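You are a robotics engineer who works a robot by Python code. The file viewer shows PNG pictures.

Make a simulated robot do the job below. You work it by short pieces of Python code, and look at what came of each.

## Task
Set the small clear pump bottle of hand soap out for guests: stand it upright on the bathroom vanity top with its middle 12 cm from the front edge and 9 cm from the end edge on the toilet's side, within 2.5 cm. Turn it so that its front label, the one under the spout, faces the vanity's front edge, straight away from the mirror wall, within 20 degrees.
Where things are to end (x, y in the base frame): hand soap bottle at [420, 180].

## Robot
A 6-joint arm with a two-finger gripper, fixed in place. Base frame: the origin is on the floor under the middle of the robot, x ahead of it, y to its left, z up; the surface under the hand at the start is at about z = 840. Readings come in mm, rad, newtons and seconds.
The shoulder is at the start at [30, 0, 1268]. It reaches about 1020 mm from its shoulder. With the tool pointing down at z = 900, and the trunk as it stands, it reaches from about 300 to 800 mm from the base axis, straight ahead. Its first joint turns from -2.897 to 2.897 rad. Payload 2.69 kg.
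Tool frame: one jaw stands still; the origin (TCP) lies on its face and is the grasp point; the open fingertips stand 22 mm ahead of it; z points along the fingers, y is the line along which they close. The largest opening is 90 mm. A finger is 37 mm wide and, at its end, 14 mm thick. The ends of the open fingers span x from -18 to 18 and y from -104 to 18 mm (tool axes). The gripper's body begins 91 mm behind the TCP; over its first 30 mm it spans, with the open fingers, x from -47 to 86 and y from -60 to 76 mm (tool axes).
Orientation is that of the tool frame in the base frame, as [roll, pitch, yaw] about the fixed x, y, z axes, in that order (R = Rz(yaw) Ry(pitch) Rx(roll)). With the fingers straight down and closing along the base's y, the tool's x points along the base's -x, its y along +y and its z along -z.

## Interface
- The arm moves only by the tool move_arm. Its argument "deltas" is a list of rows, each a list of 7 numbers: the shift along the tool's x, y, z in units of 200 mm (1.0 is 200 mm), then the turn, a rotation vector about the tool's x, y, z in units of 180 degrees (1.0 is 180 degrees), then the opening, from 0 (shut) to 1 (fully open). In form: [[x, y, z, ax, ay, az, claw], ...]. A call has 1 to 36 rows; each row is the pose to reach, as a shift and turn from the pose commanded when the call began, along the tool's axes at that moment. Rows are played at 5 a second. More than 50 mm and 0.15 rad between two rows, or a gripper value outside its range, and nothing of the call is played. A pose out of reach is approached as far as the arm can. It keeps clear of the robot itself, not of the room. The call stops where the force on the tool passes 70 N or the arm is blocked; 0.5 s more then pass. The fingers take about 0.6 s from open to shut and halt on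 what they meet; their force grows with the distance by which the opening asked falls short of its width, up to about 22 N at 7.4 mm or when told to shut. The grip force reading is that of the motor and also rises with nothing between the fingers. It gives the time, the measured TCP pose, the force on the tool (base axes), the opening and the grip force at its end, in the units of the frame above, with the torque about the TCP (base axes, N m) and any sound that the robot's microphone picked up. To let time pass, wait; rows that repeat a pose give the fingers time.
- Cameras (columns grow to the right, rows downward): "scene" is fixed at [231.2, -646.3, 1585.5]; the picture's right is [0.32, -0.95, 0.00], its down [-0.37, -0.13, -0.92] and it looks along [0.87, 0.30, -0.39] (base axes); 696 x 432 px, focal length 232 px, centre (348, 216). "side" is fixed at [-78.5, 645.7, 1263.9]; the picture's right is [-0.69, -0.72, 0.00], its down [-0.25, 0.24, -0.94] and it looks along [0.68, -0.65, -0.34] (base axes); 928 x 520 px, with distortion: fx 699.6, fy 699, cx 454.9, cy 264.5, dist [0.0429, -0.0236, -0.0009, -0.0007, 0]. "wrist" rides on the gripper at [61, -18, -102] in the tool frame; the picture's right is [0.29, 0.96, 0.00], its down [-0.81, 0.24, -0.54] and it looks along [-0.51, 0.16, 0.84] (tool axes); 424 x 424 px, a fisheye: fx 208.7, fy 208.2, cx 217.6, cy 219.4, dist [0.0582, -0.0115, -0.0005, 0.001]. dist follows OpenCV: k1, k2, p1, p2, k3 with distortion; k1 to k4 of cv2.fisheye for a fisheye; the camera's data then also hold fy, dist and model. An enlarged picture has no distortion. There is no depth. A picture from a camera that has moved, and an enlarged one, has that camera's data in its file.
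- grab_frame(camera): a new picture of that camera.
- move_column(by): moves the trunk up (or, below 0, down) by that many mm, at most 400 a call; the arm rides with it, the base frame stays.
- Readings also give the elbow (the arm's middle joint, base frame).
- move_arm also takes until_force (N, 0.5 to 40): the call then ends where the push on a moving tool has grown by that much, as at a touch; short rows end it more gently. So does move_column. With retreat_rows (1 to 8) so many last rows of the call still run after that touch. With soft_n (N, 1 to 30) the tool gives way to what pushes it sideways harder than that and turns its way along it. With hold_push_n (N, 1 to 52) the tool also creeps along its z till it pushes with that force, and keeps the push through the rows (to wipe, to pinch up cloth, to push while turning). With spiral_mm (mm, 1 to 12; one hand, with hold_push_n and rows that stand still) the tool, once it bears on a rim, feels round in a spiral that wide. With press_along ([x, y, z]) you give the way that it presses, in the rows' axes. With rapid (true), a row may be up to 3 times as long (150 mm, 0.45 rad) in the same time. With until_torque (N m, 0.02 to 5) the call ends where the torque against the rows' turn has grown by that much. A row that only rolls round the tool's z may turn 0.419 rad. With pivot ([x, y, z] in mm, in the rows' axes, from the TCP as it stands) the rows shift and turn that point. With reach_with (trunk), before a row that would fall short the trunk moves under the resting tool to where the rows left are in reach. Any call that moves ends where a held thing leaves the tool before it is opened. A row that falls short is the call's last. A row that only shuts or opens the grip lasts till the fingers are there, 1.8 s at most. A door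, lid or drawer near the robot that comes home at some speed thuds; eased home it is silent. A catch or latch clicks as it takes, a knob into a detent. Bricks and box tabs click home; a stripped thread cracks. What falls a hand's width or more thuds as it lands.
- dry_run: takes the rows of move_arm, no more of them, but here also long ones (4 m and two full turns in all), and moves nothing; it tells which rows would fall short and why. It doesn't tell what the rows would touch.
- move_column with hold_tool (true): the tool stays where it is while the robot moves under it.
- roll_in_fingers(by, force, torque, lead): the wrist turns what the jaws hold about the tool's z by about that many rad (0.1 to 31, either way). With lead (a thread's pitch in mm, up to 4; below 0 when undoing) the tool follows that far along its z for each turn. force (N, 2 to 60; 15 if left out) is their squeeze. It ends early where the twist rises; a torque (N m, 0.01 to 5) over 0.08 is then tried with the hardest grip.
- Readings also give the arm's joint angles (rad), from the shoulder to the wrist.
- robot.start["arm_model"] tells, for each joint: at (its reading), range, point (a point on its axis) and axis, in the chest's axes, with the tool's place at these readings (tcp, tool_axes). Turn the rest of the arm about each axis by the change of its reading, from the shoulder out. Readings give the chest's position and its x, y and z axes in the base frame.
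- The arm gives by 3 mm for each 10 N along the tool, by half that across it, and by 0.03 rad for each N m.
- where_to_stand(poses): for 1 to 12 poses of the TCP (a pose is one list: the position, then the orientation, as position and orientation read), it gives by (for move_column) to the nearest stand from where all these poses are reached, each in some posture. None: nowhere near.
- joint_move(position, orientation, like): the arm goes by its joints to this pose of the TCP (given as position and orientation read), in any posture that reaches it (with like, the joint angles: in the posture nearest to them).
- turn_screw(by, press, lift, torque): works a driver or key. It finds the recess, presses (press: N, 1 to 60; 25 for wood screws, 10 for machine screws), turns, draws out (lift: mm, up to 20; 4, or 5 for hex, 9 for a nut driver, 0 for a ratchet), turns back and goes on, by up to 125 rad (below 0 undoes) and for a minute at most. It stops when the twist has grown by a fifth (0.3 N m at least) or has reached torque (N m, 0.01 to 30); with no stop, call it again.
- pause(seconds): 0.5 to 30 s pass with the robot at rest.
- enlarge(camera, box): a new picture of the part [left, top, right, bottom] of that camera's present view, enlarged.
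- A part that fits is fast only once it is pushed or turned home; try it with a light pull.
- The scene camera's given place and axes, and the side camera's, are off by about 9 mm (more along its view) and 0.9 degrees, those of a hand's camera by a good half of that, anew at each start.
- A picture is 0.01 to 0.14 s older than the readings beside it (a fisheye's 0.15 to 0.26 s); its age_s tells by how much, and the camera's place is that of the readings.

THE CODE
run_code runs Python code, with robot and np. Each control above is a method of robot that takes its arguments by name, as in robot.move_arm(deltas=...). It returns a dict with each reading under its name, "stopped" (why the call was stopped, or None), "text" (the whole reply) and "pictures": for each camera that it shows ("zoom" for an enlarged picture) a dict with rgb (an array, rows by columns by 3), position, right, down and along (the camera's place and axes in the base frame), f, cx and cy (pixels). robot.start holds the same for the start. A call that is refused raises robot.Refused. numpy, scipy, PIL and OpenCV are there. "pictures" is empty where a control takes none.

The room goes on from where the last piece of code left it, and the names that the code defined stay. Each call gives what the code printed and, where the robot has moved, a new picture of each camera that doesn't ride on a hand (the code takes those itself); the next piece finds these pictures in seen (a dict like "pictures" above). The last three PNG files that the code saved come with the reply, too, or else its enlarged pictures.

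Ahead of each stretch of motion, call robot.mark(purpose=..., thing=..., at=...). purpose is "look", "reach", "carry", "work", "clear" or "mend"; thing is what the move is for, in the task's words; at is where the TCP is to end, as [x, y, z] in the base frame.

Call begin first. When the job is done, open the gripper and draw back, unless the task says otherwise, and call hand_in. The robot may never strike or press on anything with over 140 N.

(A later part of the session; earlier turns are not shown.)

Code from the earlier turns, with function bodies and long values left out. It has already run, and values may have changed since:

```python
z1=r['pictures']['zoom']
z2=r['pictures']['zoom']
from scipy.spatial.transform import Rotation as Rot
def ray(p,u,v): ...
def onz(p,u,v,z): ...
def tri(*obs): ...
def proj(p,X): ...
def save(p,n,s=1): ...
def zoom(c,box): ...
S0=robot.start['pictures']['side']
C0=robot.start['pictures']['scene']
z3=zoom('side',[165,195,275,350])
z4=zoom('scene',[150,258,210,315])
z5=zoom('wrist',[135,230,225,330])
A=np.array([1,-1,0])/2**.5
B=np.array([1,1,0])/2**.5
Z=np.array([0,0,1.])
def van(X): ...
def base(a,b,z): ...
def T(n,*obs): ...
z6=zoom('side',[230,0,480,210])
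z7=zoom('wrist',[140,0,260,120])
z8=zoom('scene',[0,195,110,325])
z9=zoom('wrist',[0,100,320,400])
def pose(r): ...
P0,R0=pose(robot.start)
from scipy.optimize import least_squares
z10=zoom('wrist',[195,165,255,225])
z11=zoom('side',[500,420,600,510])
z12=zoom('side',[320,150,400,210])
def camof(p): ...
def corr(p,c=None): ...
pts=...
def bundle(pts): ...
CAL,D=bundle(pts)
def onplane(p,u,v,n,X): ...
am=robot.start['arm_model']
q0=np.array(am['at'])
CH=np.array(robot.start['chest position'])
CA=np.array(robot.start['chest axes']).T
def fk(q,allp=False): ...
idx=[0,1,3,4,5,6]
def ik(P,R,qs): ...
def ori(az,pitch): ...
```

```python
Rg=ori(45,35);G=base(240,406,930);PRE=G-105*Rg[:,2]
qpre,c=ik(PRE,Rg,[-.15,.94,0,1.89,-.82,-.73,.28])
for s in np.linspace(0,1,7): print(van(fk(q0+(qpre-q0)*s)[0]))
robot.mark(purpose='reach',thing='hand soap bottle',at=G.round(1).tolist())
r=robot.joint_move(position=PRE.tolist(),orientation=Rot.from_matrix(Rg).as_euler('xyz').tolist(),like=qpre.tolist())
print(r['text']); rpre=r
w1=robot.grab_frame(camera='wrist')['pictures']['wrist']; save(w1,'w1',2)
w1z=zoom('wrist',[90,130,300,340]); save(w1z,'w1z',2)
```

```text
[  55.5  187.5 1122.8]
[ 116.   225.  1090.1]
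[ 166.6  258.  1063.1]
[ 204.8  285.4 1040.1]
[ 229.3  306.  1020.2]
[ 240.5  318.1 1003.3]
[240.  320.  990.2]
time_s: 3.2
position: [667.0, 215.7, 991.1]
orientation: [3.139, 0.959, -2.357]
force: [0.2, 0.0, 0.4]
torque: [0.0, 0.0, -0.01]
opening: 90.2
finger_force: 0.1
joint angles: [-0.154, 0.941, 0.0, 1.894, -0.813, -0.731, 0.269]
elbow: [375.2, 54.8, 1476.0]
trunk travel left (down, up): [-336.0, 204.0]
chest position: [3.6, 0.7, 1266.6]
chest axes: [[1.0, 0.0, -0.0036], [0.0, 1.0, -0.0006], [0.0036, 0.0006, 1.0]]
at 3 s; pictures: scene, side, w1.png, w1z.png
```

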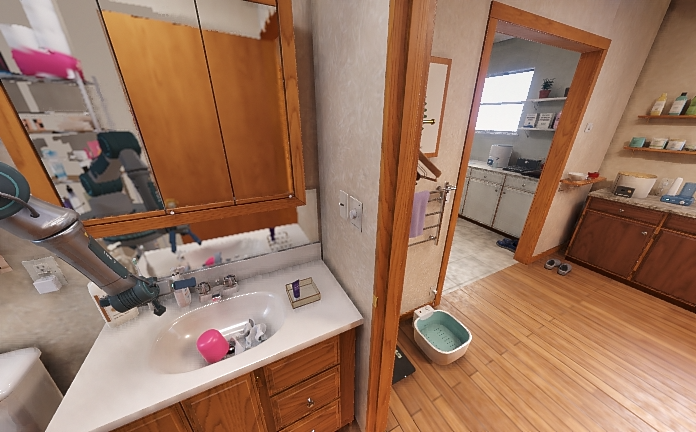

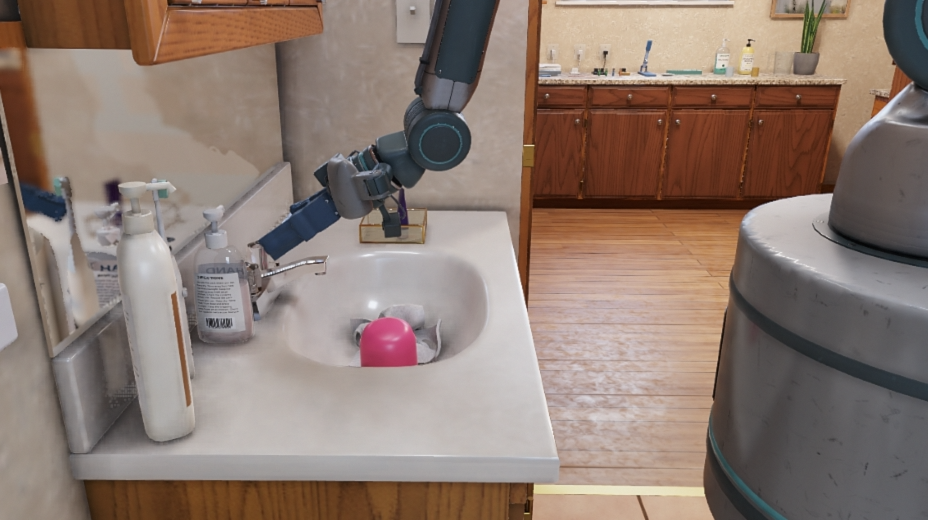

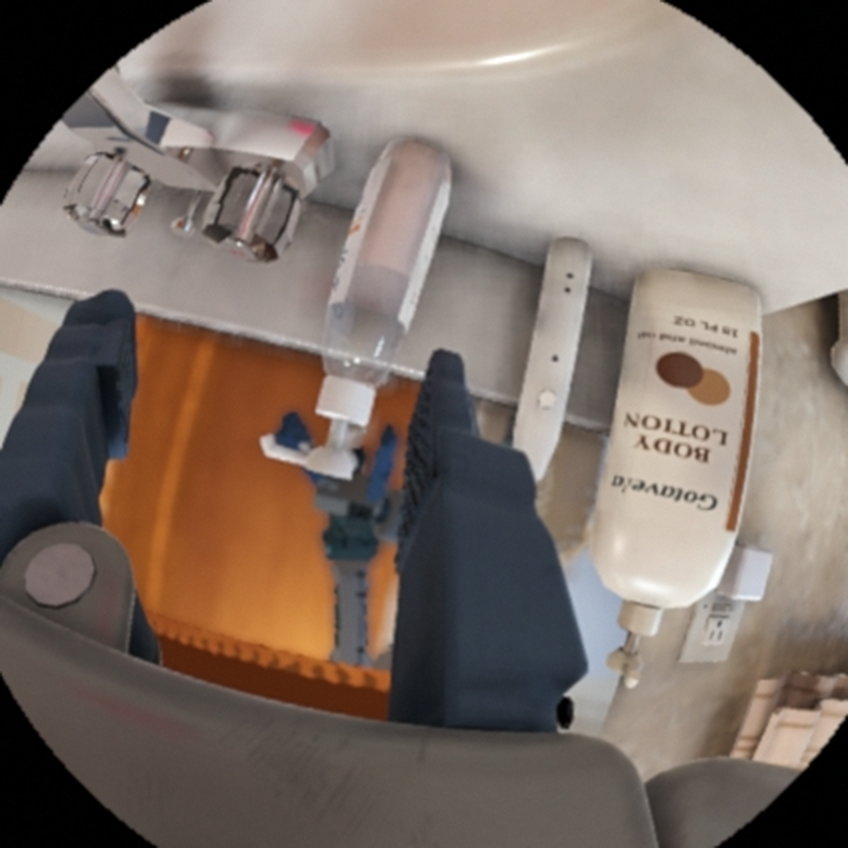

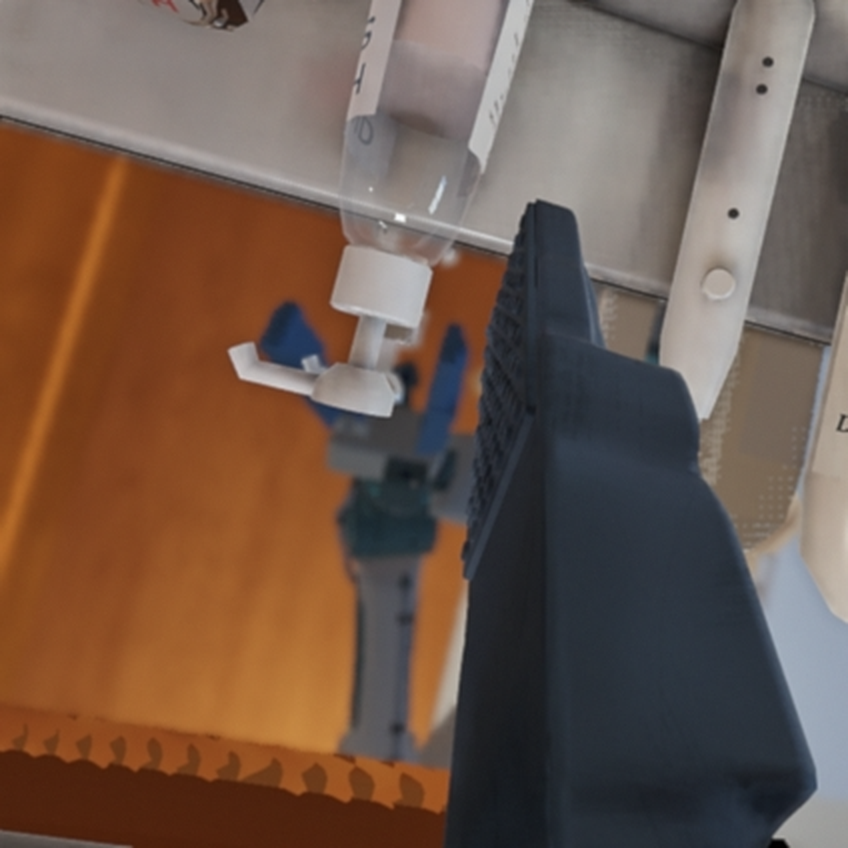

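```python
w1y=zoom('wrist',[90,50,250,210]); save(w1y,'w1y',2)
s1=zoom('side',[180,190,330,350]); save(s1,'s1')
P1,R1=pose(rpre)
for n,u,v in (('head',351,405),('stem',366,345),('spout',238,365),('collar L',338,277),('collar R',426,296),('face front',352,100),('face back',497,130),('front2',368,10),('back2',532,10)):
    print(n,van(onplane(w1z,u/2,v/2,B,D['head'])))
print('tip',2*proj(corr(w1z),P1+R1@[18,0,22]), proj(corr(s1),P1+R1@[18,0,22]),proj(corr(s1),P1+R1@[-18,0,22]))
print('cam',van(corr(w1z)['position']),van(w1z['position']),'tcp',van(P1))
```

```text
head [ 271.4  406.1 1014.1]
stem [271.4 406.1 995.8]
spout [ 305.   406.1 1010. ]
collar L [284.1 406.1 978.2]
collar R [257.8 406.1 977.2]
face front [292.9 406.1 925.6]
face back [248.9 406.1 921.8]
front2 [294.9 406.1 897.7]
back2 [247.2 406.1 881.8]
tip [542.30691695 212.57982673] [522.99562271 226.18702788] [462.30587691 153.45178827]
cam [256.2 197.5 998.2] [258.8 201.4 998.1] tcp [239.4 319.9 991.1]
at 3 s; pictures: w1y.png, s1.png
```

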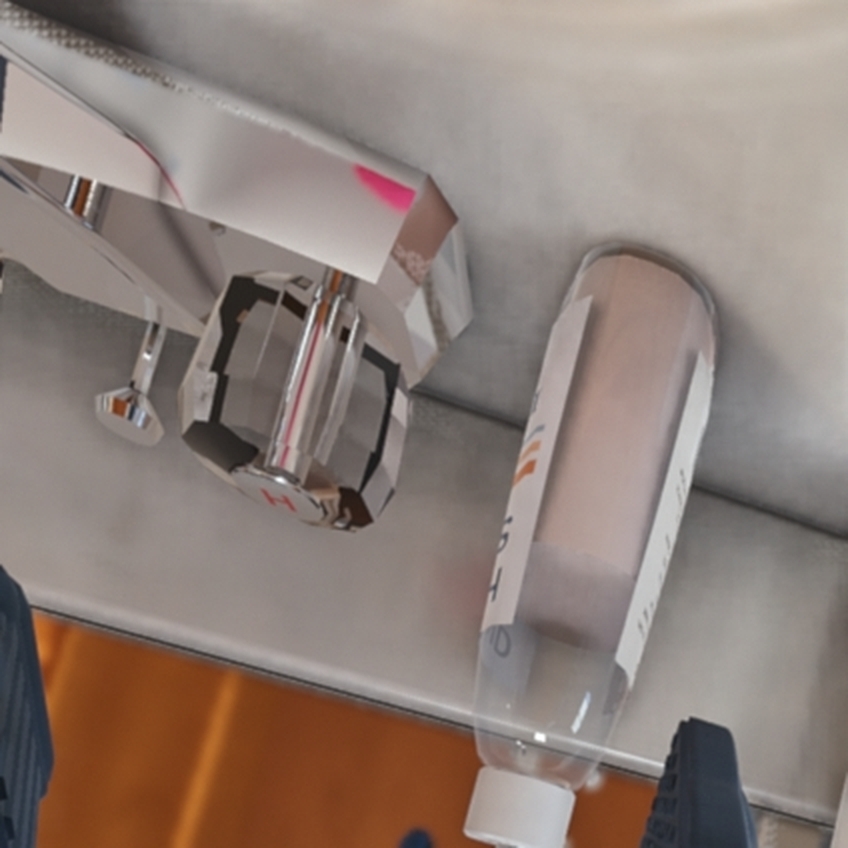

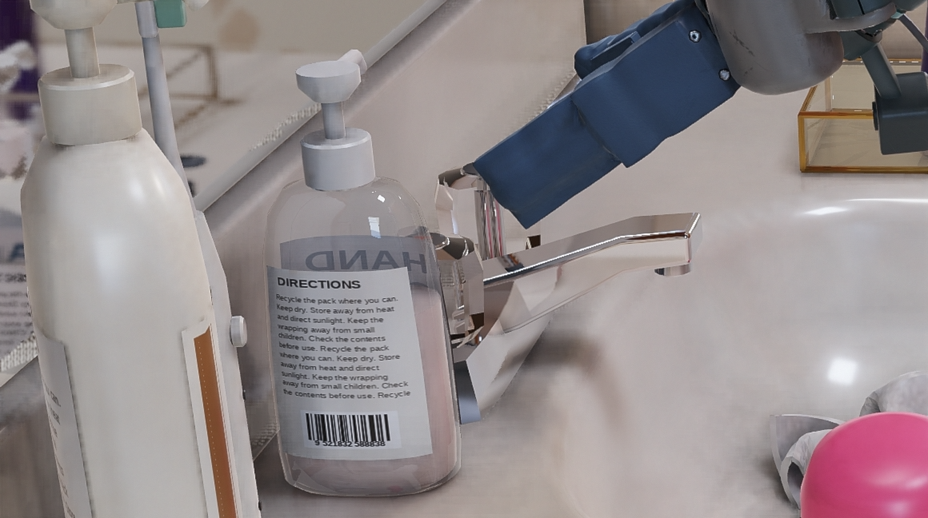

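```python
pts['head'][0].append((w1z,351/2,406/2))
pts['knob'][0].append((w1y,279/2,497/2))
pts['tip3']=([(s1,527,227)],P1+R1@np.array([18,3,22]),2.5)
CAL,D=bundle(pts)
for n,u,v,X in (('knob edge',411,400,'knob'),('knob edge2',398,480,'knob'),('knob top edge',372,522,'knob'),('front',482,625,'head'),('back',640,670,'head'),('front lo',520,450,'head'),('back lo',694,475,'head'),('shoulder',474,720,'head')):
    print(n,van(onplane(w1y,u/2,v/2,B,D[X])))
print('base near',van(onz(corr(w1y),645/2,247/2,841)))
for n,u,v in (('L',266,260),('R',440,260),('sh L',270,215),('sh R',422,210)): print(n,van(onplane(s1,u,v,A,D['head'])))
print('backsplash',van(onz(corr(w1y),480/2,410/2,840)),van(onz(corr(w1y),800/2,522/2,840)))
```

```text
cost 21.20954392341591
[[ 4.917  0.55   3.013 -0.     0.009 -0.   ]
 [ 2.371 -0.64   7.953 -0.     0.009 -0.006]
 [ 2.629  2.165 -4.021 -0.002  0.001  0.004]]
tip1 [ 429.5  252.3 1097.2] [  45.6  177.9 1097.2] [1.  1.1 1. ]
tip2 [ 466.   256.4 1096.1] [  68.5  206.5 1096.1] [1.7 1.4 1.2]
corner [268.8 152.3 837.6] [  2.7  -6.5 837.6] [2.  1.7 2.2]
far [ 914.4 -491.4  836.1] [914.4  -5.1 836.1] [4.8 4.3 3. ]
head [ 753.4  257.  1016.2] [ 271.3  410.2 1016.2] [1.3 1.6 1.2]
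spout [ 775.1  234.2 1012.4] [ 302.8  409.4 1012.4] [2.6 1.8 1.6]
collar [753.1 257.1 987.9] [271.1 410.1 987.9] [1.6 1.6 1.5]
knob [798.9 194.7 917.2] [347.5 398.3 917.2] [2.4 1.6 1.5]
lotion [ 606.2  400.5 1100.1] [  65.7  407.6 1100.1] [2.8 1.9 1.5]
brush [ 687.8  348.3 1082.9] [ 160.4  428.4 1082.9] [2.8 1.9 1.5]
purple [ 932.9 -199.1  942.7] [720.7 214.6 942.7] [3.9 3.1 2.4]
tip3 [669.9 223.  963.1] [236.3 327.1 963.1] [2.2 1.8 1.5]
knob edge [323.2 398.3 882. ]
knob edge2 [321.2 398.3 903.6]
knob top edge [324.5 398.3 916.3]
front [293.9 410.2 930.2]
back [248.6 410.2 929.9]
front lo [296.  410.2 878.8]
back lo [246.9 410.2 869.4]
shoulder [289.6 410.2 956.6]
base near [273.1 374.  841. ]
L [271.3 444.9 935.1]
R [271.3 373.8 935.7]
sh L [271.3 440.8 954.6]
sh R [271.3 378.9 957.2]
backsplash [322.  462.4 840. ] [201.7 464.9 840. ]
at 3 s; pictures: none, as the robot has not moved
```

```python
CMD=[PRE.copy(),Rg.copy()]
def rows(path):
    P,R=CMD;out=[]
    for p,r,g in path:
        out.append([*(R.T@(p-P)/200),*(Rot.from_matrix(R.T@r).as_rotvec()/np.pi),float(g)])
    return [[float(x) for x in o] for o in out]
def go(path,**k):
    r=robot.move_arm(deltas=rows(path),**k)
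    if r['stopped']: CMD[:]=pose(r)
    else: CMD[:]=[path[-1][0].copy(),path[-1][1].copy()]
    print(r['text']);print('van',van(r['position']));return r
ease=lambda s:s*s*(3-2*s)
G=base(245,410,927)
robot.mark(purpose='reach',thing='hand soap bottle',at=G.round(1).tolist())
n=9
r=go([(PRE+(G-PRE)*ease((i+1)/n),Rg,max(55,90-18*(i+1))/90) for i in range(n)])
w2=zoom('wrist',[70,60,320,310]); save(w2,'w2',2)
s2=zoom('side',[180,190,330,350]); save(s2,'s2')
c2=zoom('scene',[150,258,220,315]); save(c2,'c2')
```

```text
time_s: 5.5
position: [733.3, 276.7, 926.9]
orientation: [3.14, 0.959, -2.357]
force: [-0.1, 0.1, -0.5]
torque: [0.0, -0.01, 0.0]
opening: 54.7
finger_force: 0.0
joint angles: [-0.239, 1.162, 0.0, 1.553, -0.817, -0.625, 0.375]
elbow: [407.6, 91.8, 1391.9]
joints allow a turn about the tool's z of: [2.618, -3.316]
trunk travel left (down, up): [-336.0, 204.0]
chest position: [4.1, 1.2, 1266.6]
chest axes: [[1.0, 0.0, -0.0039], [0.0, 1.0, -0.0009], [0.0039, 0.0009, 1.0]]
van [243.2 409.9 926.9]
at 6 s; pictures: scene, side, w2.png, s2.png, c2.png
```

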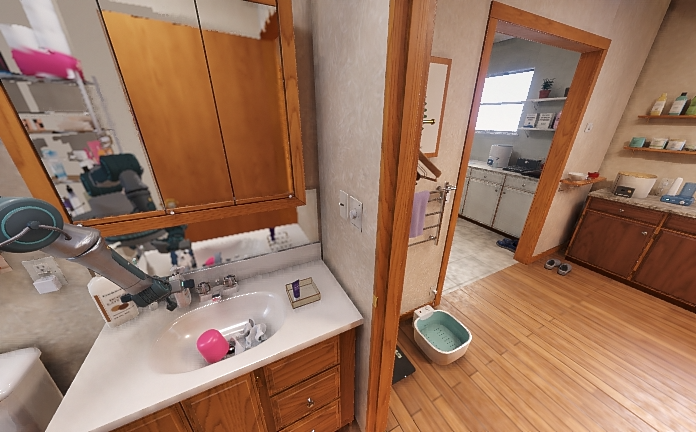

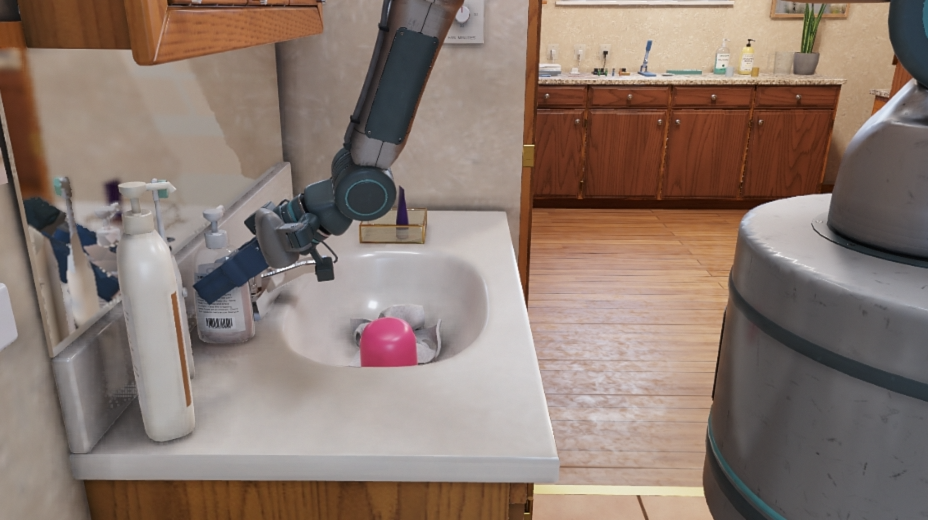

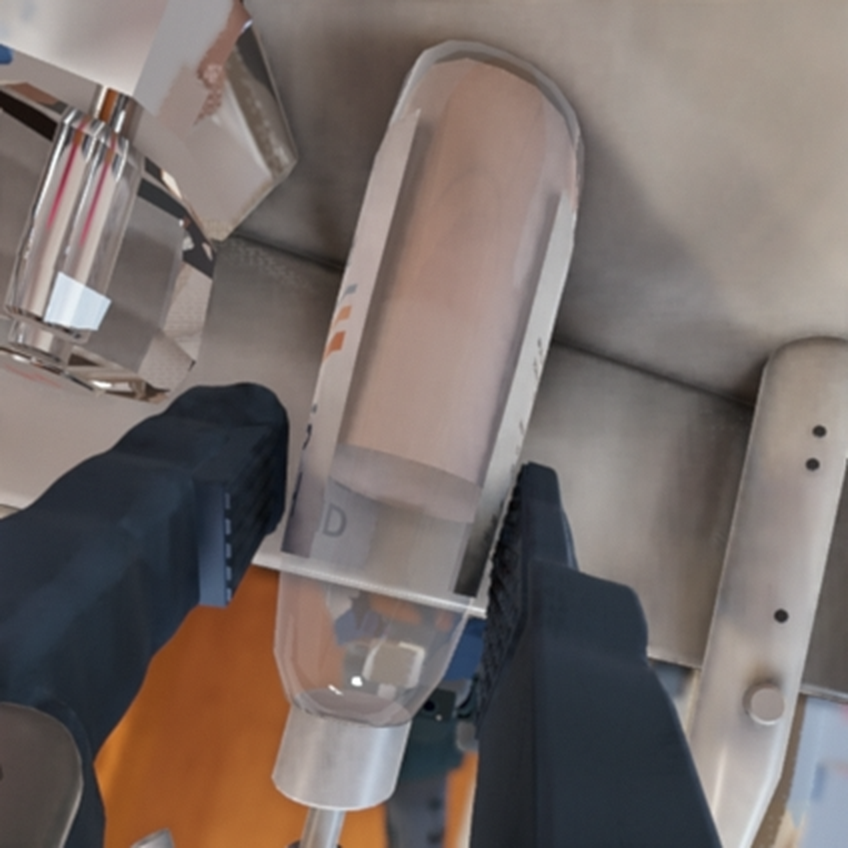

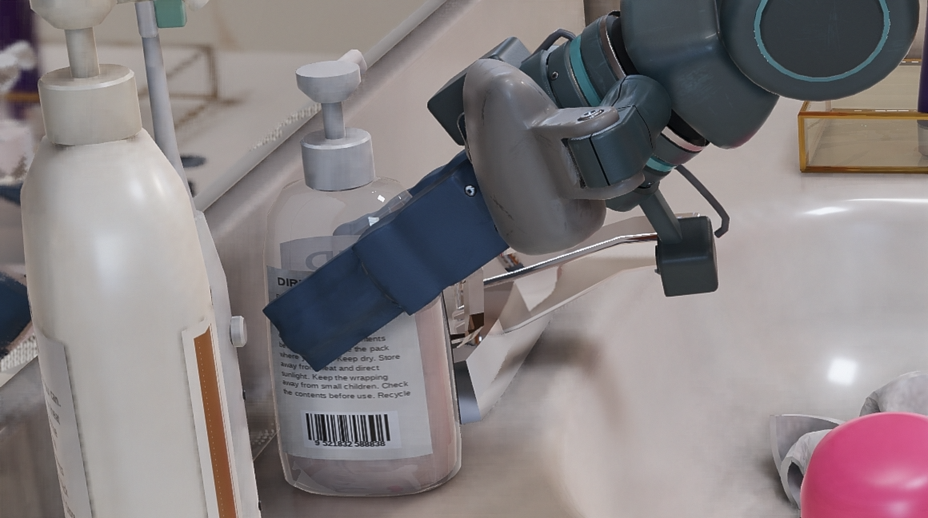

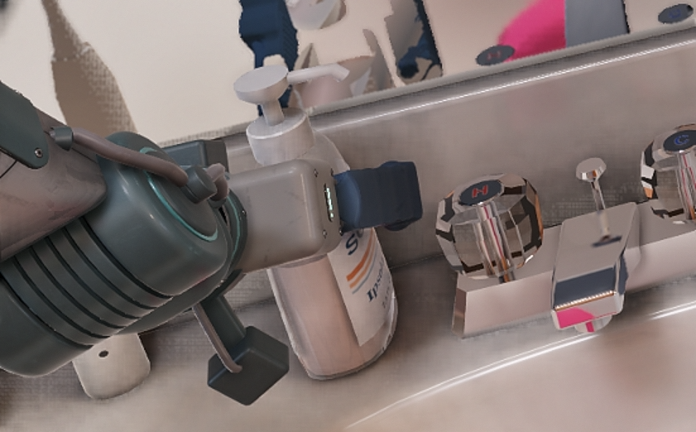

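```python
bk=van(onplane(w2,518/2,462/2,B,D['head'])); fr=van(onplane(w2,298/2,470/2,B,D['head'])); print(bk,fr)
sh=float(np.clip(bk[0]-van(r['position'])[0]-1,0,4)); print(sh)
G2=G+sh*A
r=go([(G2,Rg,50/90),(G2,Rg,44/90),(G2,Rg,0)]); rg=r
w3=zoom('wrist',[70,60,320,310]); save(w3,'w3',2)
s3=zoom('side',[180,190,330,350]); save(s3,'s3')
```

```text
[248.1 410.2 903. ] [297.6 410.2 919.1]
3.9000000000000057
time_s: 7.0
position: [737.7, 273.2, 927.9]
orientation: [-3.141, 0.96, -2.354]
force: [-1.3, 0.4, 2.6]
mean force: [-0.59, 0.8, 2.01]
torque: [-0.03, -0.01, -0.02]
opening: 41.8
finger_force: 21.7
joint angles: [-0.234, 1.168, 0.0, 1.543, -0.826, -0.625, 0.379]
elbow: [406.7, 92.2, 1388.9]
joints allow a turn about the tool's z of: [2.618, -3.316]
trunk travel left (down, up): [-336.0, 204.0]
chest position: [3.7, 1.1, 1266.6]
chest axes: [[1.0, -0.0001, -0.0036], [0.0001, 1.0, -0.0009], [0.0036, 0.0009, 1.0]]
van [248.8 410.5 927.9]
at 7 s; pictures: scene, side, w3.png, s3.png
```

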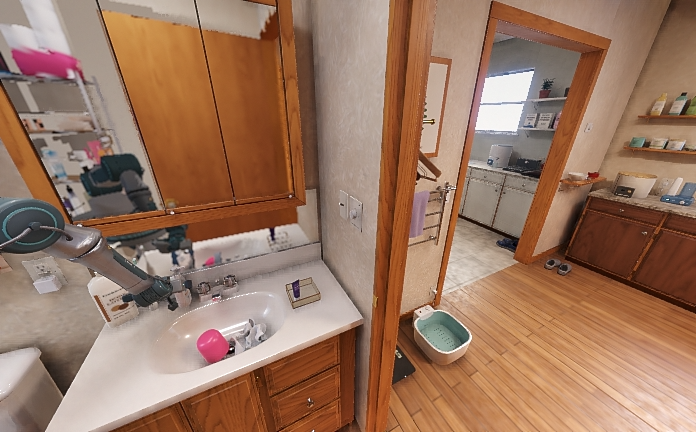

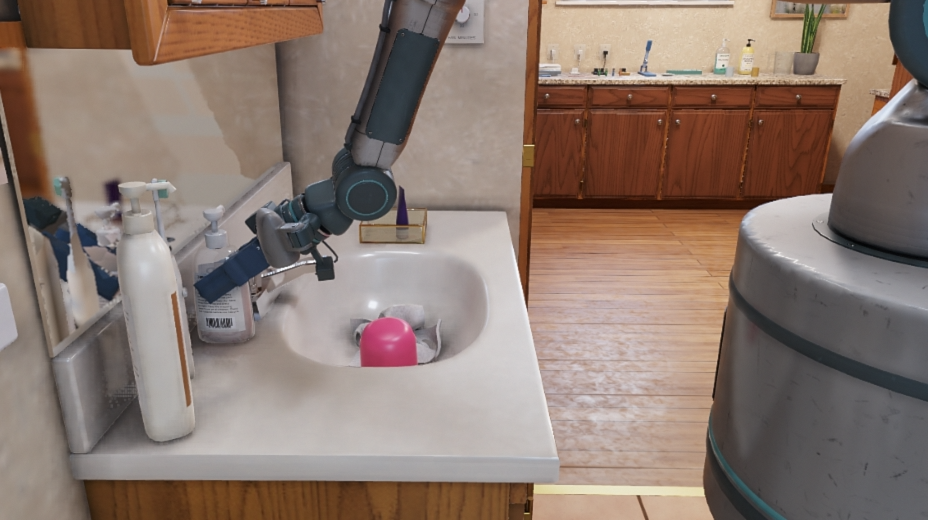

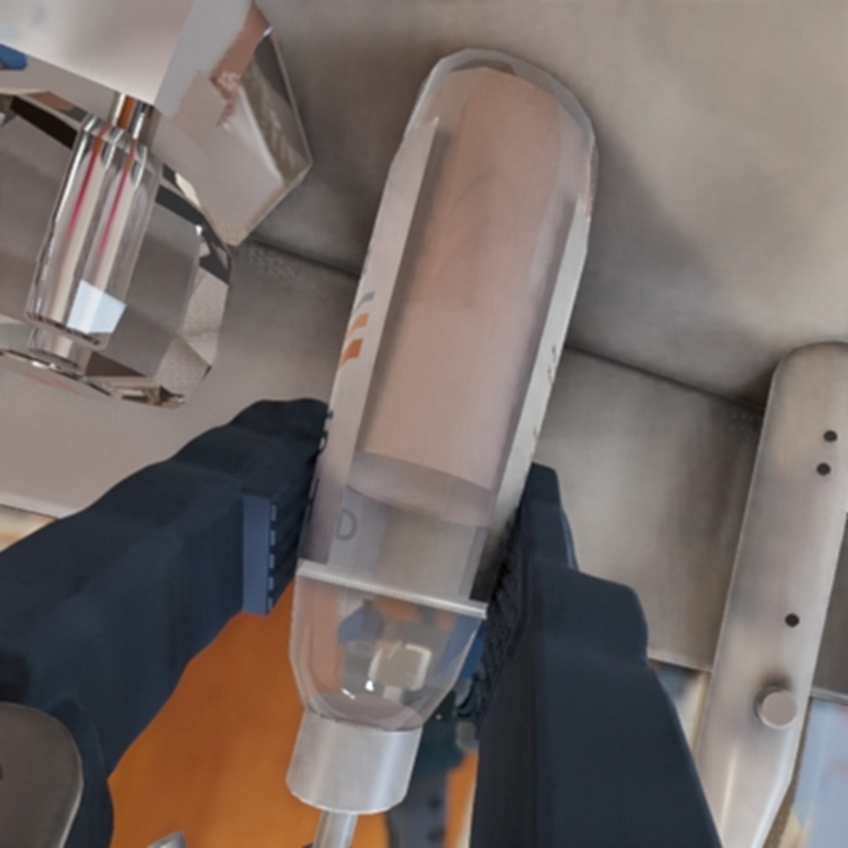

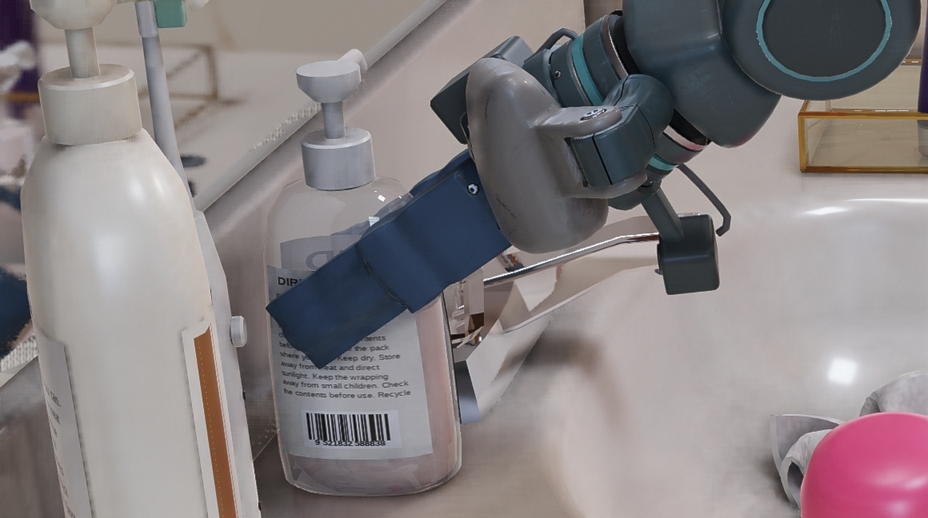

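```python
off=np.array([0,-22.,0]); Cs=G2+Rg@off
TGT=np.array([419,177.5,927+9.]); Rp=ori(-45,35)
cs=van(Cs); ct=van(TGT)
ctrl=np.array([cs,cs+[0,-5,55],[268,290,985],[150,170,980],ct+[0,0,45],ct])
from math import comb
def bez(c,t): n=len(c)-1; return sum(comb(n,i)*t**i*(1-t)**(n-i)*c[i] for i in range(n+1))
n=26;path=[]
for i in range(n):
    s=(i+1)/n; t=.5*s+.5*ease(s)
    az=45-90*ease(np.clip((s-.25)/.68,0,1)); R=ori(az,35)
    path.append((base(*bez(ctrl,t))-R@off,R,0))
for p,R,g in path[::3]: print(van(p+R@off),round(np.degrees(np.arctan2(R[1,2],R[0,2]))))
d=robot.dry_run(deltas=rows(path)); print(d['text'])
```

```text
[270.9 409.  932.6] 45
[269.3 395.6 951.3] 45
[260.2 360.6 967. ] 45
[236.7 305.6 976.3] 36
[198.5 241.9 979. ] 17
[154.9 184.6 976.2] -5
[118.7 144.4 968.3] -26
[ 98.  123.8 955.7] -41
[ 91.4 117.7 940.6] -45
every row is in reach
at 7 s; pictures: scene, side
```

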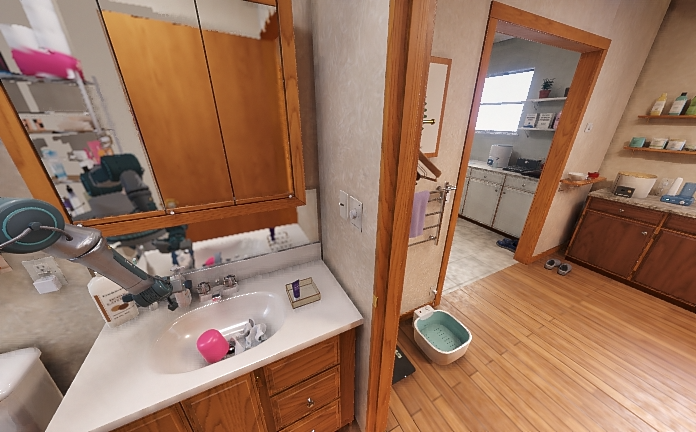

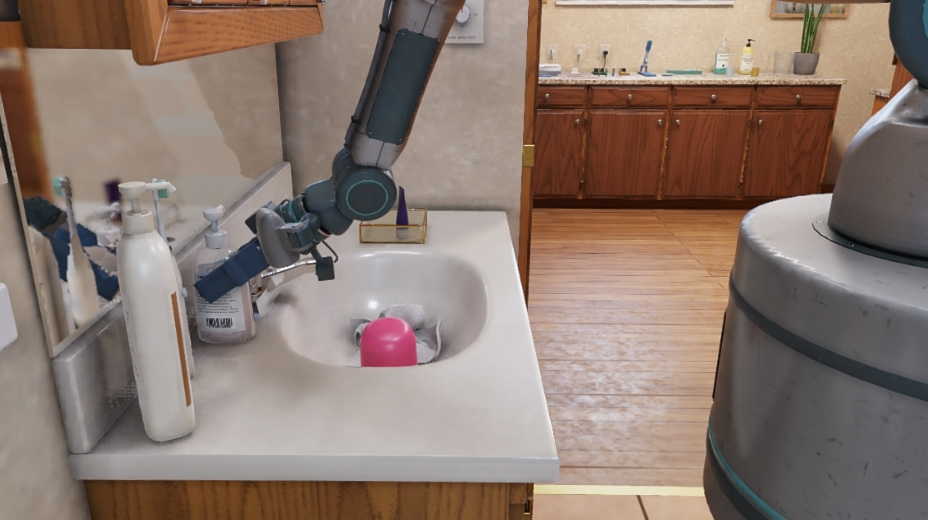

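```python
PL=TGT-Rp@off-[0,0,9]
robot.mark(purpose='carry',thing='hand soap bottle',at=PL.round(1).tolist())
r=go(path)
w4=zoom('wrist',[70,60,320,310]); save(w4,'w4',2)
w4f=robot.grab_frame(camera='wrist')['pictures']['wrist']; save(w4f,'w4f',2)
c4=zoom('scene',[30,300,170,432]); save(c4,'c4',2)
```

```text
time_s: 13.3
position: [434.2, 194.0, 934.9]
orientation: [3.141, 0.962, 2.358]
force: [-0.6, -0.6, -2.1]
torque: [0.05, -0.03, 0.0]
opening: 41.8
finger_force: 22.6
joint angles: [-0.895, 1.021, 0.0, 2.08, 1.702, -0.969, -0.042]
elbow: [260.6, 286.8, 1446.3]
joints allow a turn about the tool's z of: [2.967, -2.967]
trunk travel left (down, up): [-336.0, 204.0]
chest position: [3.5, 2.3, 1266.9]
chest axes: [[1.0, 0.0, -0.0025], [0.0, 1.0, -0.0022], [0.0025, 0.0022, 1.0]]
van [ 90.2 139.9 934.9]
at 13 s; pictures: scene, side, w4.png, w4f.png, c4.png
```

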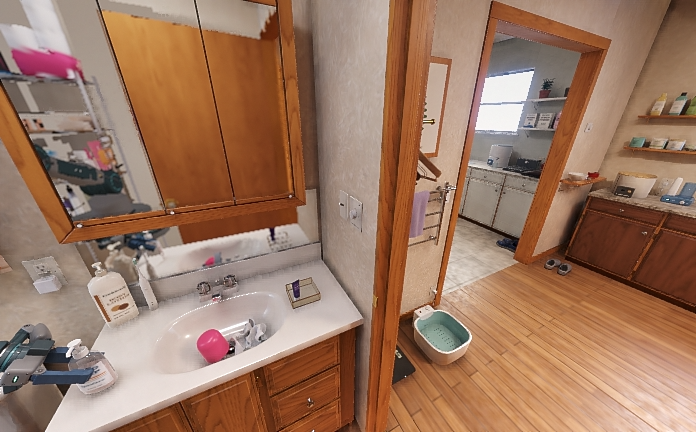

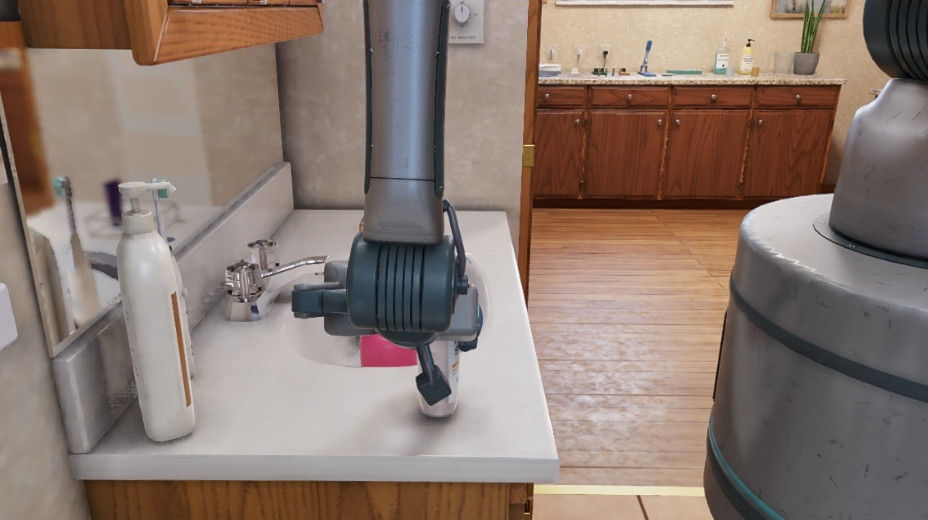

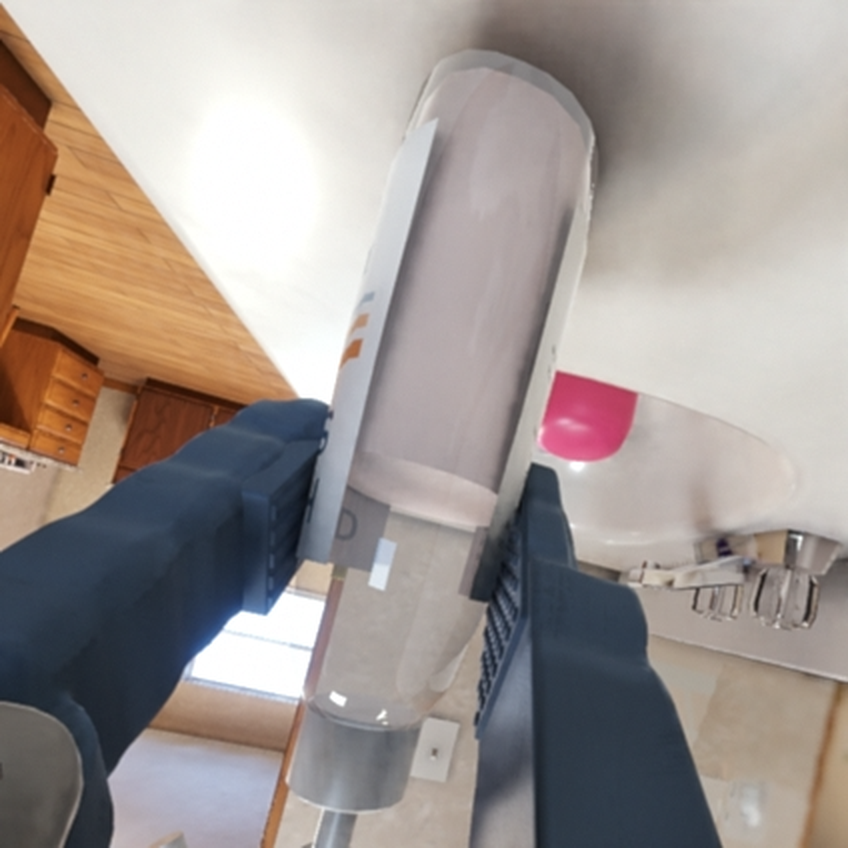

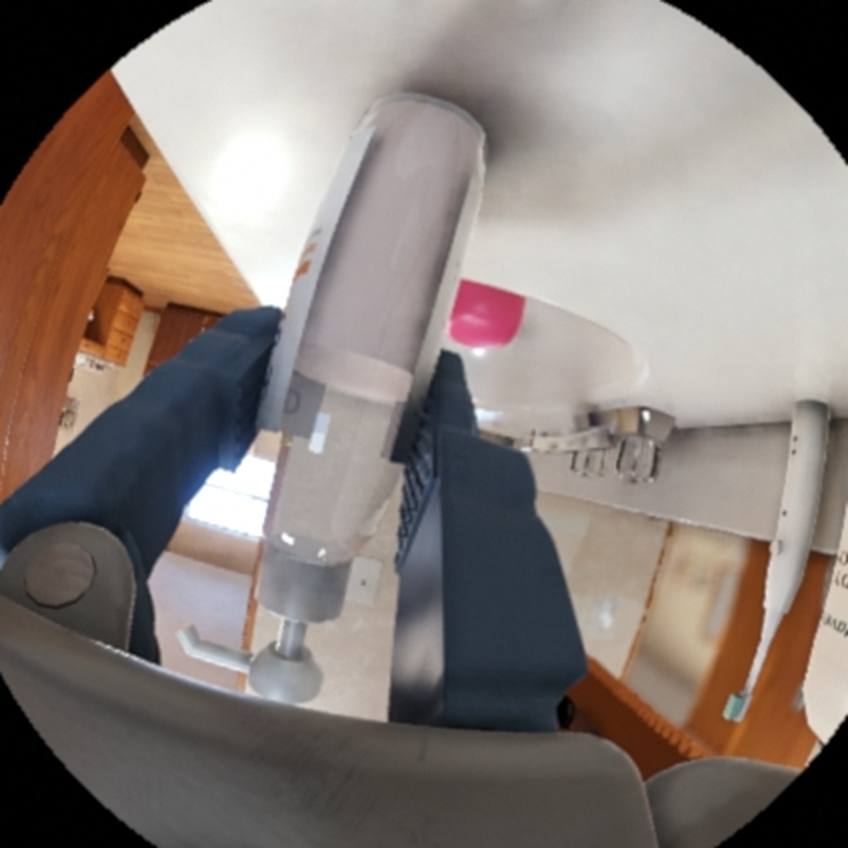

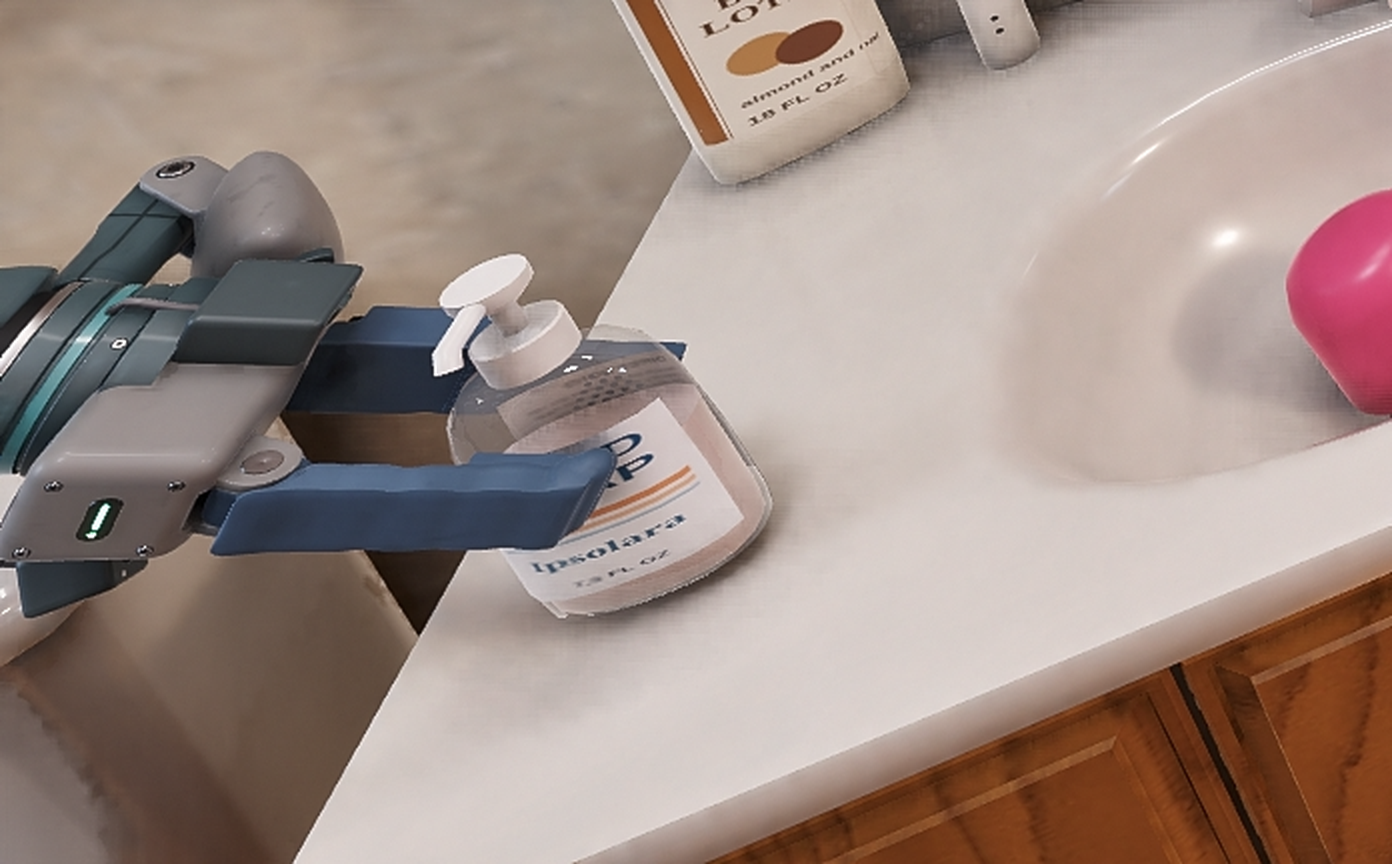

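```python
Pc=CMD[0].copy()
r=go([(Pc-[0,0,d],Rp,0) for d in (3,5.5,7.5,9,10.5,12,13)],until_force=3)
```

```text
time_s: 15.0
position: [434.2, 193.3, 926.8]
orientation: [3.138, 0.964, 2.358]
force: [0.0, -0.9, -2.9]
torque: [0.0, -0.07, -0.01]
opening: 41.8
finger_force: 21.7
joint angles: [-0.895, 1.042, 0.0, 2.07, 1.695, -0.967, -0.03]
elbow: [264.3, 289.5, 1437.9]
joints allow a turn about the tool's z of: [2.967, -2.967]
trunk travel left (down, up): [-336.0, 204.0]
chest position: [3.6, 2.4, 1266.8]
chest axes: [[1.0, 0.0, -0.0025], [0.0, 1.0, -0.0023], [0.0025, 0.0023, 1.0]]
stopped in row 6: the force on the tool changed by as much as was asked; the commanded pose now lies on the row's line, as far along as the tool got
van [ 90.7 139.4 926.8]
at 15 s; pictures: scene, side
```

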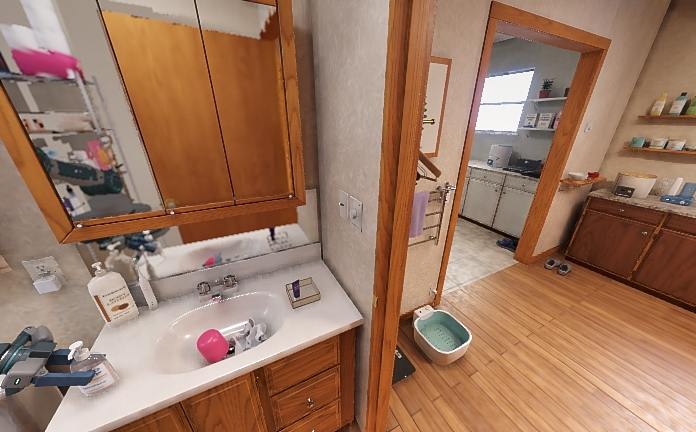

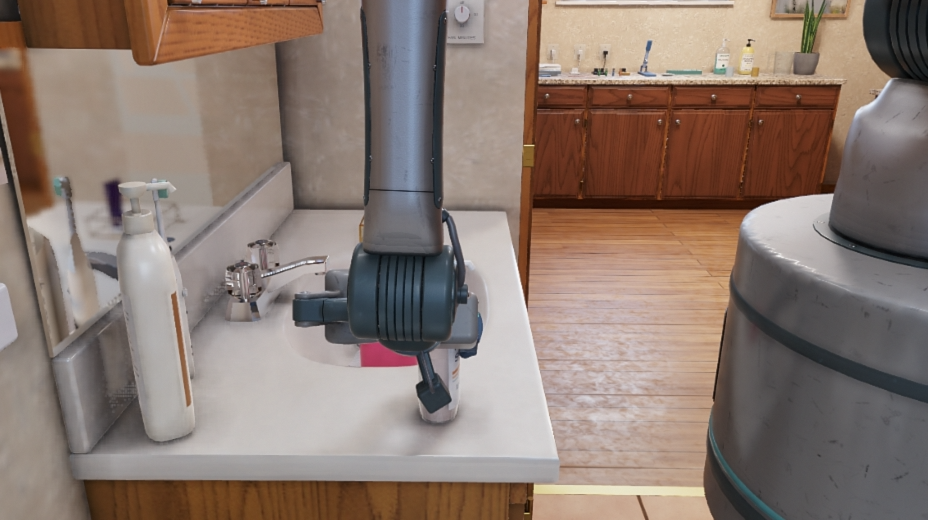

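```python
Pc,Rc=CMD[0].copy(),CMD[1].copy()
Pd=Pc-[0,0,1.2]; Ps=Pd+6*Rc[:,1]; Pe=Ps-130*Rc[:,2]+[0,0,25]
robot.mark(purpose='clear',thing='hand soap bottle',at=Pe.round(1).tolist())
path=[(Pd,Rc,0),(Pd,Rc,48/90),(Pd,Rc,58/90),(Pd+2*Rc[:,1],Rc,72/90),(Pd+5*Rc[:,1],Rc,1)]
n=8
path+=[(Ps-130*Rc[:,2]*ease((i+1)/n)+np.array([0,0,25])*ease((i+1)/n)**2,Rc,1) for i in range(n)]
r=go(path)
w5=robot.grab_frame(camera='wrist')['pictures']['wrist']; save(w5,'w5',2)
c5=zoom('scene',[30,300,170,432]); save(c5,'c5',2)
s5=zoom('side',[360,300,580,490]); save(s5,'s5')
```

```text
time_s: 18.3
position: [363.3, 273.1, 1025.3]
orientation: [-3.135, 0.963, 2.366]
force: [-0.4, -0.5, 0.2]
torque: [-0.03, 0.01, 0.01]
opening: 89.5
finger_force: 0.0
joint angles: [-1.127, 0.817, 0.0, 2.08, 2.049, -1.059, -0.264]
elbow: [168.7, 292.0, 1518.1]
joints allow a turn about the tool's z of: [3.142, -2.618]
trunk travel left (down, up): [-336.0, 204.0]
chest position: [1.7, 3.9, 1267.1]
chest axes: [[1.0, 0.0, -0.0015], [0.0, 1.0, -0.0024], [0.0015, 0.0024, 1.0]]
van [ -15.9  145.7 1025.3]
at 18 s; pictures: scene, side, w5.png, c5.png, s5.png
```

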